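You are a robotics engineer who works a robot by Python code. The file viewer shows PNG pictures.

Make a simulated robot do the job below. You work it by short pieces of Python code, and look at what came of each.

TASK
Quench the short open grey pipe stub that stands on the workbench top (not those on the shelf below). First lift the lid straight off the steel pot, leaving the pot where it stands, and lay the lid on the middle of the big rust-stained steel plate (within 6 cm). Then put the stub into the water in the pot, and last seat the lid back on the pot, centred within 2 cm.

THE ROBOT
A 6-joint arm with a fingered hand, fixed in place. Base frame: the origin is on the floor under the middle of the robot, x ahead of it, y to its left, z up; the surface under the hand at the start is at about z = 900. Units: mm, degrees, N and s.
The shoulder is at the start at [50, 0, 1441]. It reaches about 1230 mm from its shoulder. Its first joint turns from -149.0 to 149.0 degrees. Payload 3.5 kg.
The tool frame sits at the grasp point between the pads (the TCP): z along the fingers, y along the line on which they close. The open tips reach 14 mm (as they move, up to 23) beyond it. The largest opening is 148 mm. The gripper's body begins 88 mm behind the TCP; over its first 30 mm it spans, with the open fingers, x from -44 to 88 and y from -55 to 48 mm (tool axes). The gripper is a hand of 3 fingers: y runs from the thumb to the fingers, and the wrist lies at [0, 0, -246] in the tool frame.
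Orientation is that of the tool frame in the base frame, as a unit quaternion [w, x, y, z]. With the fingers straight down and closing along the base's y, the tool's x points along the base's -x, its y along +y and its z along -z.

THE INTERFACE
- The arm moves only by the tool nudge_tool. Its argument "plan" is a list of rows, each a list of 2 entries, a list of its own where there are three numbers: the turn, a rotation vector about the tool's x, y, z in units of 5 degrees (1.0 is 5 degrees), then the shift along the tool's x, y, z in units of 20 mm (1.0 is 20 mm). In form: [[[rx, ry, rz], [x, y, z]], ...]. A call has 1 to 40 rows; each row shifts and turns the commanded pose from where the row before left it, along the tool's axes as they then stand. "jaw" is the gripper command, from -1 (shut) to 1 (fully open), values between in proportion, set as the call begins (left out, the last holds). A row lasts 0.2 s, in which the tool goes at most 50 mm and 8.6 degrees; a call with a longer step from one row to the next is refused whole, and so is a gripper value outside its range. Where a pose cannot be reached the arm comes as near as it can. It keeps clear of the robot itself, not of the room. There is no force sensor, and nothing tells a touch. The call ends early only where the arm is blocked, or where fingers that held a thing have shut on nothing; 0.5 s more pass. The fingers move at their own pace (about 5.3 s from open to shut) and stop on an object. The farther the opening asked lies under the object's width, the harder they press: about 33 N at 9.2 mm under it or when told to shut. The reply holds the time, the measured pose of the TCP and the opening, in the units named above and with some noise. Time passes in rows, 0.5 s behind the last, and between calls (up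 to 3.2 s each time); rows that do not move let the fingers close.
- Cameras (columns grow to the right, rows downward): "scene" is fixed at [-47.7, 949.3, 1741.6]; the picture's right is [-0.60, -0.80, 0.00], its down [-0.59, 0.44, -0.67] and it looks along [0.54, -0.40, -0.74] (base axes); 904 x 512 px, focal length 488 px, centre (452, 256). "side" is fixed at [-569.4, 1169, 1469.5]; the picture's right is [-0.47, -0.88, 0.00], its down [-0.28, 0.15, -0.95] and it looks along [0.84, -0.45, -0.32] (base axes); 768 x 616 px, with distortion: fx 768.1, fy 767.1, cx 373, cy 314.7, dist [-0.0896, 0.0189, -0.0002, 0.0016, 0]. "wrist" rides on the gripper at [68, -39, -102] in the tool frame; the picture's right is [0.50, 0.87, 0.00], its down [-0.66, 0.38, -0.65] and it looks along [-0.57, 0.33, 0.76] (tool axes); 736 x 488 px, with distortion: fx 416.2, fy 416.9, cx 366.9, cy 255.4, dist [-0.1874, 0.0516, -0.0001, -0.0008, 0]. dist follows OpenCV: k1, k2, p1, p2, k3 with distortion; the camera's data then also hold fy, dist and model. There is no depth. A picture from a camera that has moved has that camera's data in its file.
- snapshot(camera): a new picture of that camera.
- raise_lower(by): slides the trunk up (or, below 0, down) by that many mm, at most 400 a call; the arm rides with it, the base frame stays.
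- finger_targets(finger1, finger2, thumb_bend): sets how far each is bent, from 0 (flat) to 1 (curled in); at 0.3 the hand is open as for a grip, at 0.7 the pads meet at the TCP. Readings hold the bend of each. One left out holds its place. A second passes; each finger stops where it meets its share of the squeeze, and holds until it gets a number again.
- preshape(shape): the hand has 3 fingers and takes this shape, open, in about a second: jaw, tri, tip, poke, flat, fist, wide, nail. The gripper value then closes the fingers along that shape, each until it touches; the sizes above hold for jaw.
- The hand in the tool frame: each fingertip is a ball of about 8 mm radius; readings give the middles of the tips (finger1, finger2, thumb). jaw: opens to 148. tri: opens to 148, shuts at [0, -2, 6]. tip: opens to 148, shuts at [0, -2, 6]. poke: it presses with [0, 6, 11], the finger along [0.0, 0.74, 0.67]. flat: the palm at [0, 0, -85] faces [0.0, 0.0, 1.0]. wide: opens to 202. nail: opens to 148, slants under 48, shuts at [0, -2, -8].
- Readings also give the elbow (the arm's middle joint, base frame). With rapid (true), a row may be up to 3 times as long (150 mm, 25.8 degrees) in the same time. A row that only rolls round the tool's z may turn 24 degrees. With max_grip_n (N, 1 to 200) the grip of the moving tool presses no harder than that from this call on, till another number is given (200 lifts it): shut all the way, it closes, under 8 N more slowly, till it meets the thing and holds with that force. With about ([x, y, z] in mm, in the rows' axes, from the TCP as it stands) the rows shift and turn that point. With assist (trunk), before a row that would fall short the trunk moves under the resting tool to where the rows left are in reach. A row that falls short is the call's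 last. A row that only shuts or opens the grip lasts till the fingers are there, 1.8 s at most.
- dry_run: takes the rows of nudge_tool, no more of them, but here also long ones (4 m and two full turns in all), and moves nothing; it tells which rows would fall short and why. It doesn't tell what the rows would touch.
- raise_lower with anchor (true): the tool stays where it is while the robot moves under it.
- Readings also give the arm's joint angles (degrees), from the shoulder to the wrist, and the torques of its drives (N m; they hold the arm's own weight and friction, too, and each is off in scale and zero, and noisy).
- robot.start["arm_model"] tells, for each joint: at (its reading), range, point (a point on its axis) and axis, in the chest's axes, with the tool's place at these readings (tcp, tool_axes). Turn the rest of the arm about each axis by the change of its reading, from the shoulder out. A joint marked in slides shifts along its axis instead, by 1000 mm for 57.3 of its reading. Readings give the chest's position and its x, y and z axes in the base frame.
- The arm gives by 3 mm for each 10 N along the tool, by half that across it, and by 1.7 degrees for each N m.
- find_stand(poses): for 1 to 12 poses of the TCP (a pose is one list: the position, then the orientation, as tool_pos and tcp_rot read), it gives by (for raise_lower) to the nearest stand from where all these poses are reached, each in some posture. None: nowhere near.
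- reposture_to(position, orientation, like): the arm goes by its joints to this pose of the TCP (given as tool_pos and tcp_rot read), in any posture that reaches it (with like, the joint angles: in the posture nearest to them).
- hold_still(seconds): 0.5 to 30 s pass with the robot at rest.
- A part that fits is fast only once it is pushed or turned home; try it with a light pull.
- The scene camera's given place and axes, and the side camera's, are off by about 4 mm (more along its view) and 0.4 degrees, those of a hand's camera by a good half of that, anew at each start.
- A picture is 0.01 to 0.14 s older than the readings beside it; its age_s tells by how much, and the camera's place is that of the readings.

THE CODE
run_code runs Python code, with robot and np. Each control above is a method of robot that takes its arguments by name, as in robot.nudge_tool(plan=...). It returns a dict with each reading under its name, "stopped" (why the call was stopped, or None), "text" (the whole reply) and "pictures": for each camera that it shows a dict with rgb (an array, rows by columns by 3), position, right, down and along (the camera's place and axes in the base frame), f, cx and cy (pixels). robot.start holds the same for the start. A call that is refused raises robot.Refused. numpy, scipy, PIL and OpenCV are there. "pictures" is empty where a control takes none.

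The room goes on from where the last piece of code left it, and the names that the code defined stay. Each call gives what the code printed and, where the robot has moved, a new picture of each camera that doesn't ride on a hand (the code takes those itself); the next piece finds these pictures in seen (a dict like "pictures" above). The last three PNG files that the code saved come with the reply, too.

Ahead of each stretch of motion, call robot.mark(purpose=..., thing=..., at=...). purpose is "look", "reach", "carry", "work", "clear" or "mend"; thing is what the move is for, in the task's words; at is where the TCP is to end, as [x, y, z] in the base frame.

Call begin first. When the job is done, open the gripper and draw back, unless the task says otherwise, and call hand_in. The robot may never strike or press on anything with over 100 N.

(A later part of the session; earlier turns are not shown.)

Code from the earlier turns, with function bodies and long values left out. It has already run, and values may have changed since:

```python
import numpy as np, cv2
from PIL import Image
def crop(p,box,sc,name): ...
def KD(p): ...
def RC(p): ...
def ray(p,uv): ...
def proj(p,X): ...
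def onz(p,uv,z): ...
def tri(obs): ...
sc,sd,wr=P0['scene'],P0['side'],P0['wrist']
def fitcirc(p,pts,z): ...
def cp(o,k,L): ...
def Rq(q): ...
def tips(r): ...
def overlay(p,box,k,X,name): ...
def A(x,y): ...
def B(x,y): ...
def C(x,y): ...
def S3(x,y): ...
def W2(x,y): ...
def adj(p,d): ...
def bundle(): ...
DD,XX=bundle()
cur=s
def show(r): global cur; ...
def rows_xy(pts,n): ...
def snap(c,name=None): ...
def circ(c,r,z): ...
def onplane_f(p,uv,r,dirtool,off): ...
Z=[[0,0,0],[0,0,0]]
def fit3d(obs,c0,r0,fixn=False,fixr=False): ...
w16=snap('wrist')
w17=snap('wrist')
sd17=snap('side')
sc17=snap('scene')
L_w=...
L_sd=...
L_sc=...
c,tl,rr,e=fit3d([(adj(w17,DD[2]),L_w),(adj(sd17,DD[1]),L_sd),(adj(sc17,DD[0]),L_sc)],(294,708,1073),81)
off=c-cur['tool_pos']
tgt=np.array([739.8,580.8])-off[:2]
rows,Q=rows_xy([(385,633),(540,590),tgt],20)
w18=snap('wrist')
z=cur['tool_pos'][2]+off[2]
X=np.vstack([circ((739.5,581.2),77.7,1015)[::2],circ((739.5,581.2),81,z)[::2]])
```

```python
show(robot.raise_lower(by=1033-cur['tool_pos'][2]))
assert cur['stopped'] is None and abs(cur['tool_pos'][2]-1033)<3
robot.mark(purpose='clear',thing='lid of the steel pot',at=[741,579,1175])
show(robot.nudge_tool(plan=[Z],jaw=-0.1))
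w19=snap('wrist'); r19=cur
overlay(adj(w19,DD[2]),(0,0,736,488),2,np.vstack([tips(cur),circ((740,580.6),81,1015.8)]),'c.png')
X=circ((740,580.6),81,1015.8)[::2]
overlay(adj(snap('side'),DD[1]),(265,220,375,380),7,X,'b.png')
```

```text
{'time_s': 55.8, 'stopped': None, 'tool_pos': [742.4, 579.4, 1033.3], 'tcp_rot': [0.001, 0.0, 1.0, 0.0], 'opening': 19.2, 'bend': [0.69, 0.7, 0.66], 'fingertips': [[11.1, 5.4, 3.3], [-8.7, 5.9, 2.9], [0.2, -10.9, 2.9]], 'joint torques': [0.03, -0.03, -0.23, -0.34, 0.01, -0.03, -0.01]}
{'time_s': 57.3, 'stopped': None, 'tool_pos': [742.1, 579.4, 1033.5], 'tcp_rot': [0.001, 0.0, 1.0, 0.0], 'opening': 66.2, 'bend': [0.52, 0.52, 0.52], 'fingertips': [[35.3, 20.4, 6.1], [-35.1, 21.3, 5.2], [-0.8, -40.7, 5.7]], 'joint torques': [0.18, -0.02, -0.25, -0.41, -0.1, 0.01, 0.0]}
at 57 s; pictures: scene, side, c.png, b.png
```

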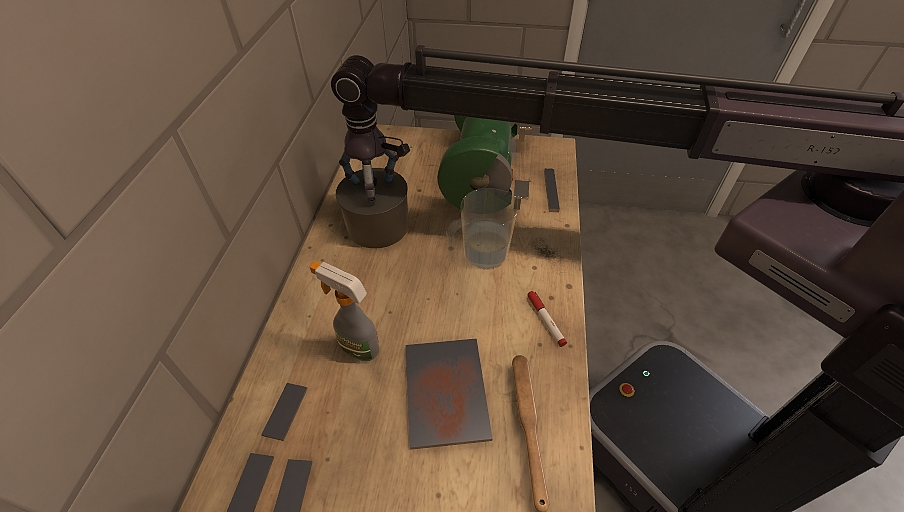

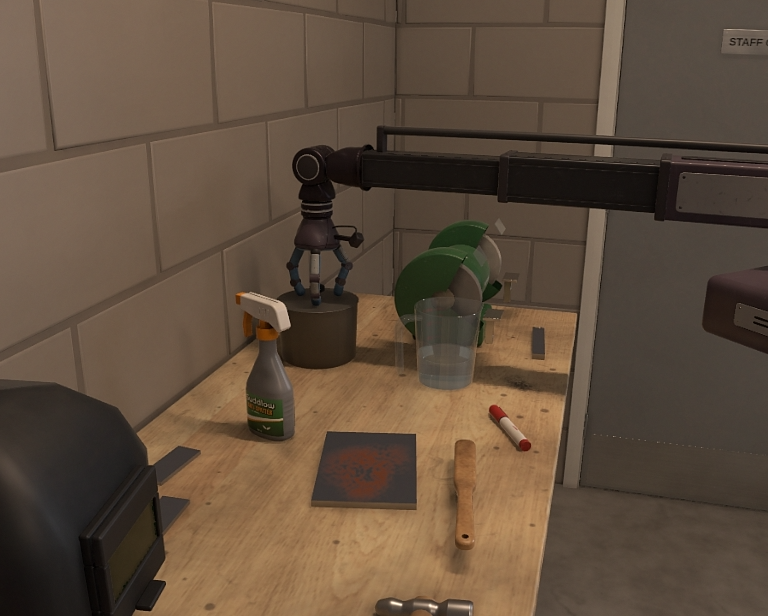

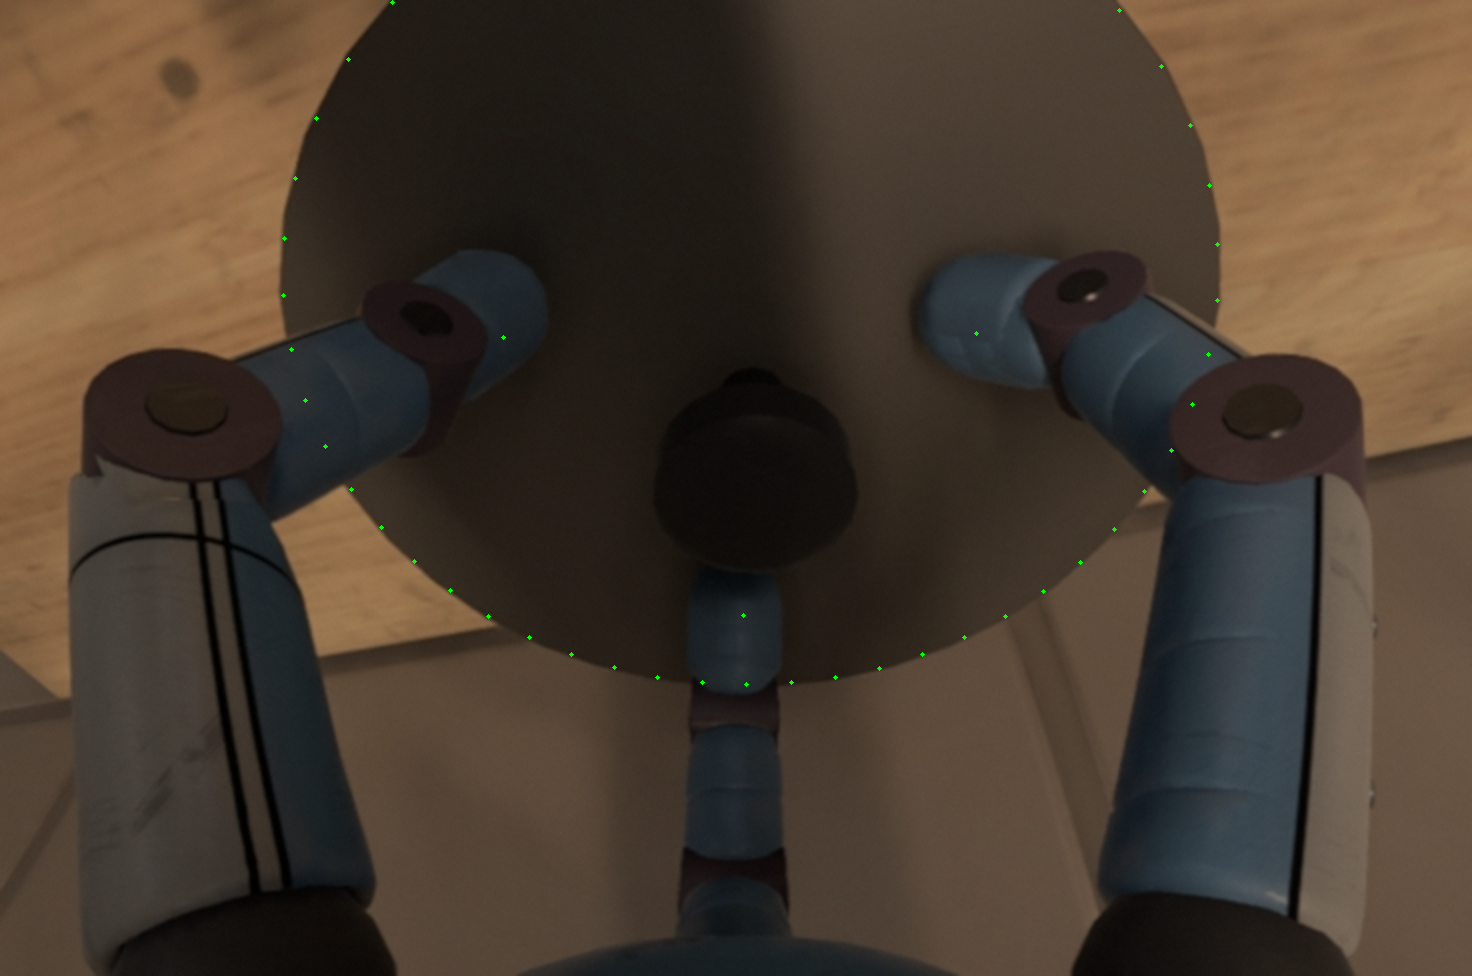

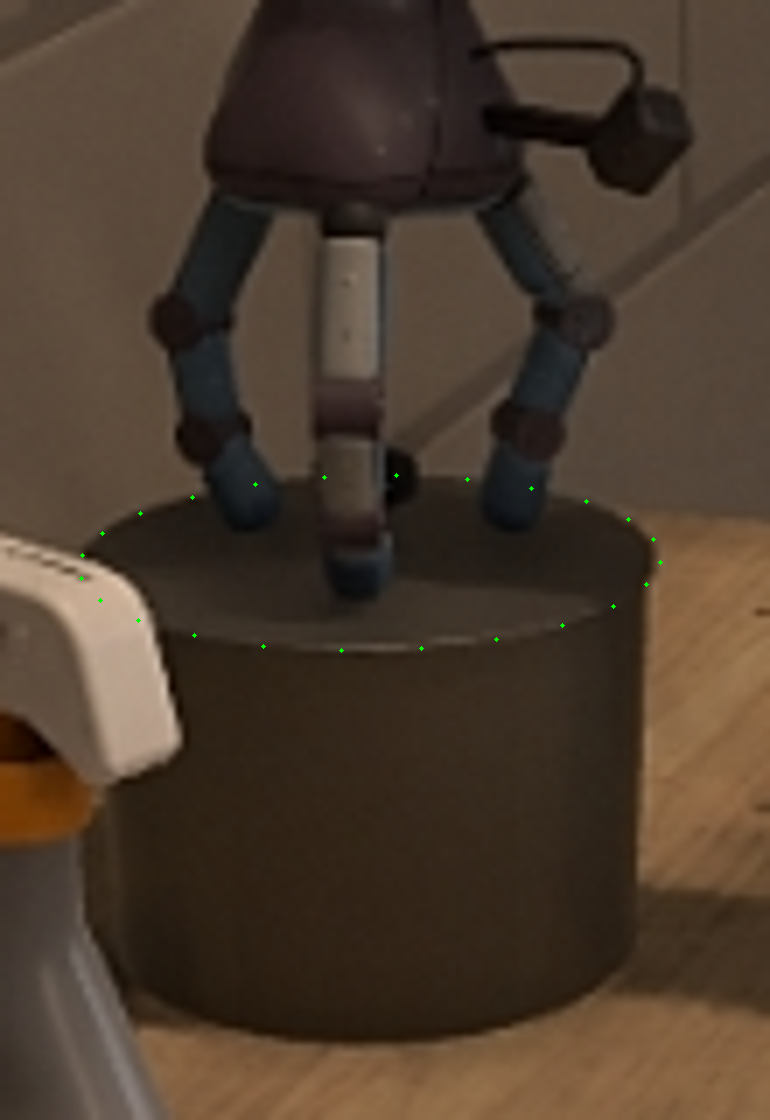

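```python
robot.mark(purpose='clear',thing='lid of the steel pot',at=[742,579,1188])
show(robot.raise_lower(by=155))
w20=snap('wrist')
overlay(adj(w20,DD[2]),(0,0,736,488),2,circ((740,580.6),81,1015.8),'c.png')
a=snap('scene')['rgb']; b=snap('side')['rgb']
Image.fromarray(np.clip(np.abs(a.astype(int)-sc['rgb'])*4,0,255).astype('uint8')).save('a.png')
Image.fromarray(np.hstack([sd['rgb'][270:380,265:375],b[270:380,265:375]])).resize((1320,660),Image.BICUBIC).save('b.png')
```

```text
{'time_s': 59.5, 'stopped': None, 'tool_pos': [742.3, 578.6, 1188.8], 'tcp_rot': [0.001, 0.0, 1.0, 0.0], 'opening': 66.3, 'bend': [0.52, 0.52, 0.52], 'fingertips': [[35.3, 20.4, 6.1], [-36.1, 20.8, 5.9], [-0.8, -40.7, 5.7]], 'joint torques': [-0.01, -0.01, -0.13, -0.2, 0.0, -0.02, 0.02]}
at 60 s; pictures: scene, side, c.png, a.png, b.png
```

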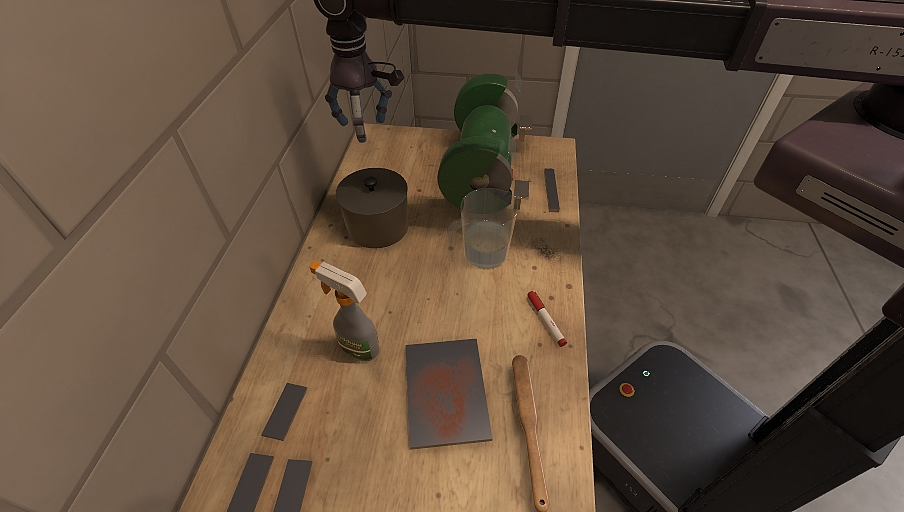

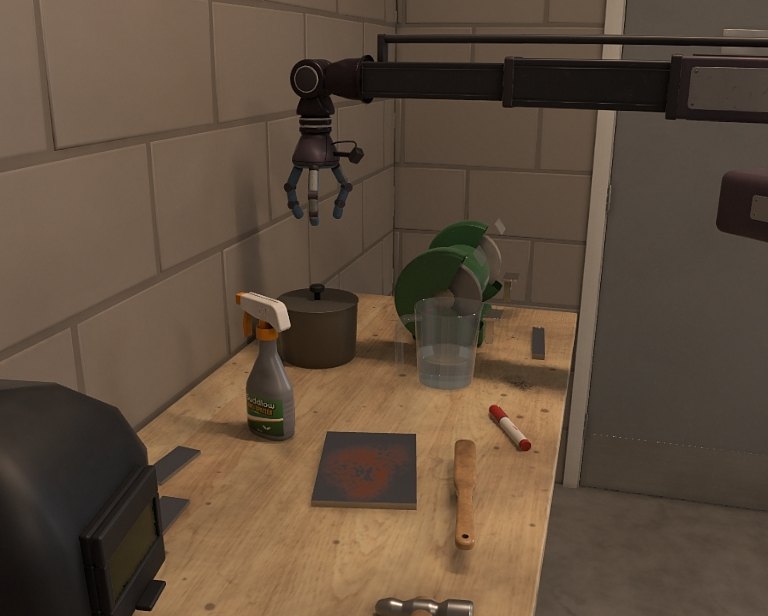

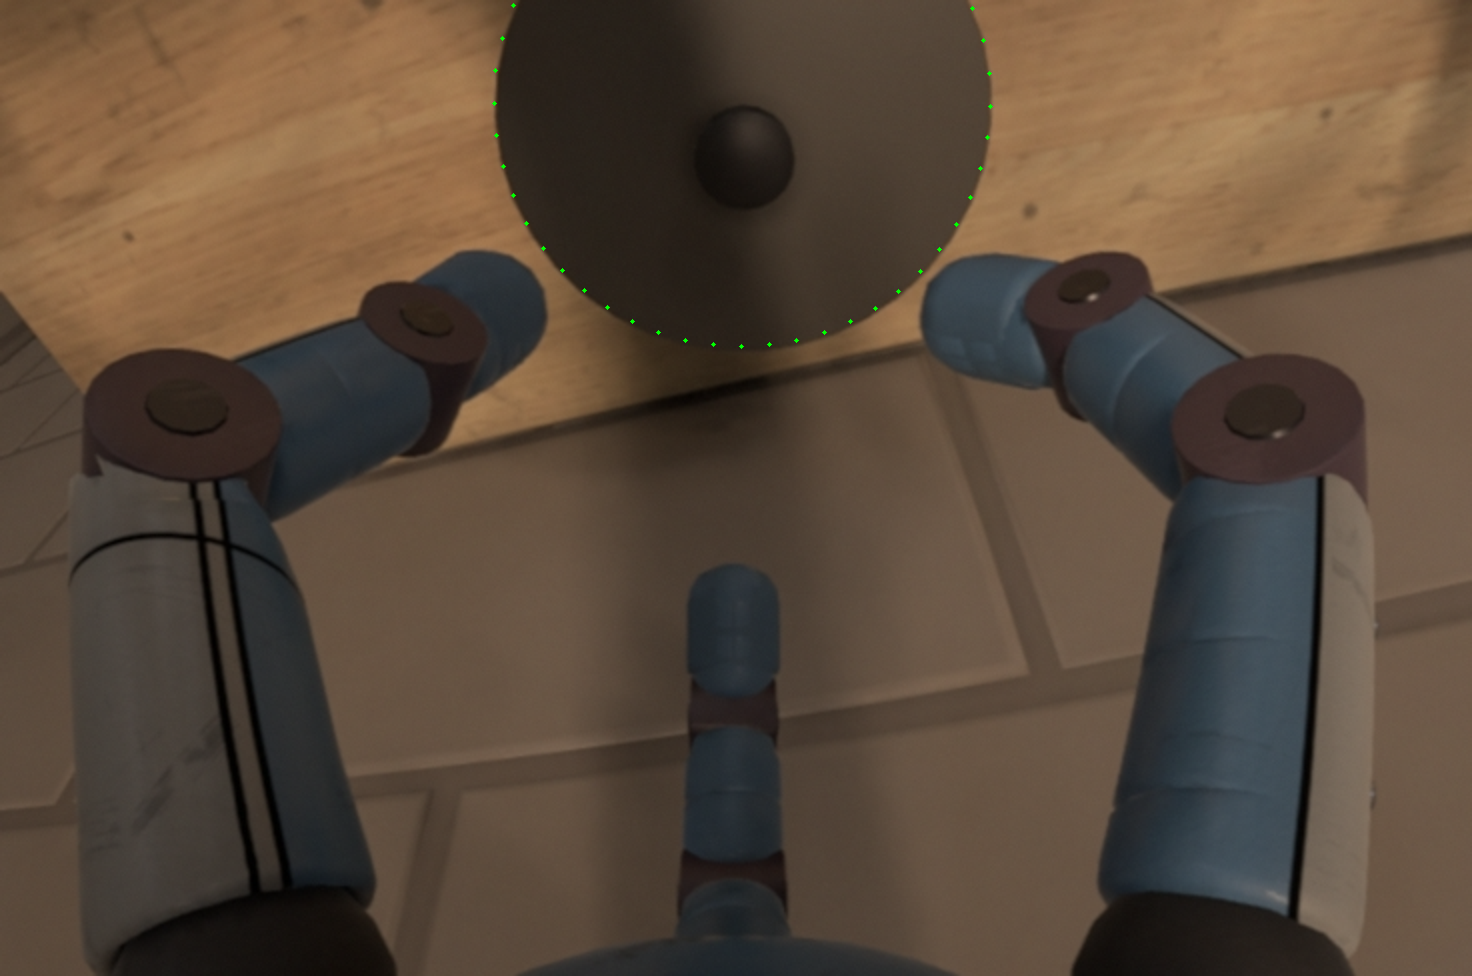

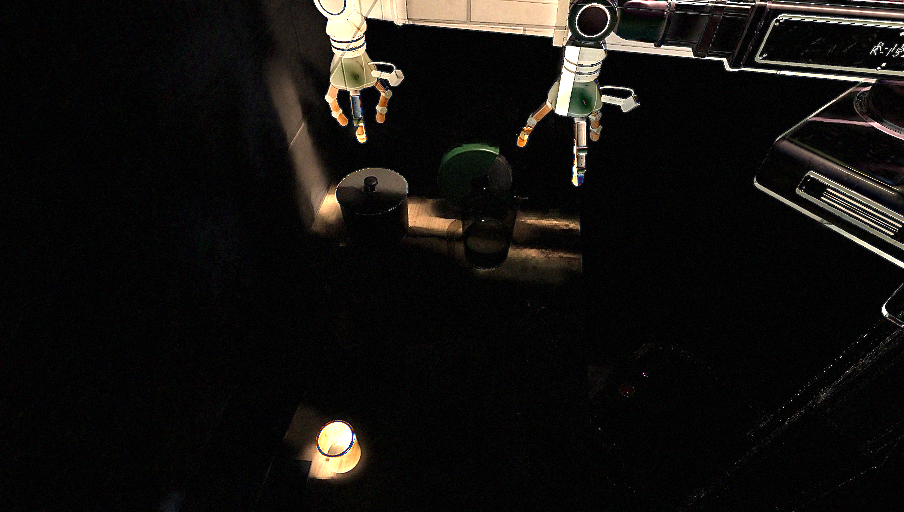

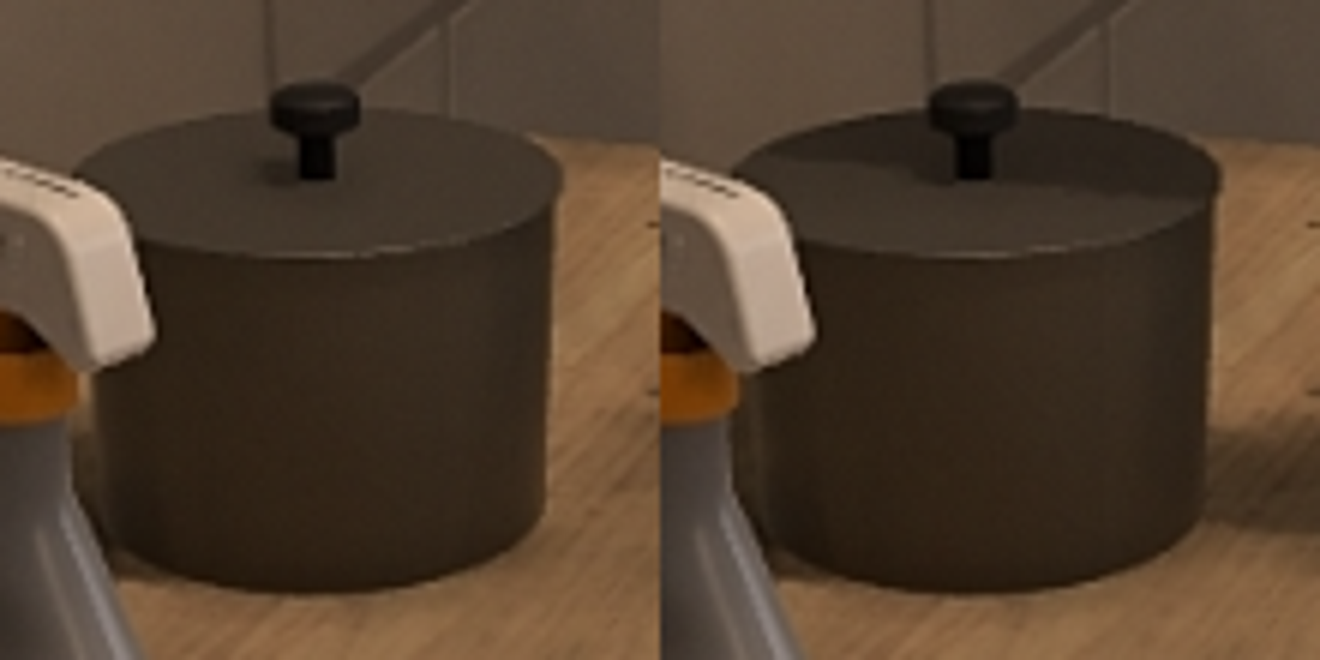

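Request:
hand_in()

```text
Handed in.
```

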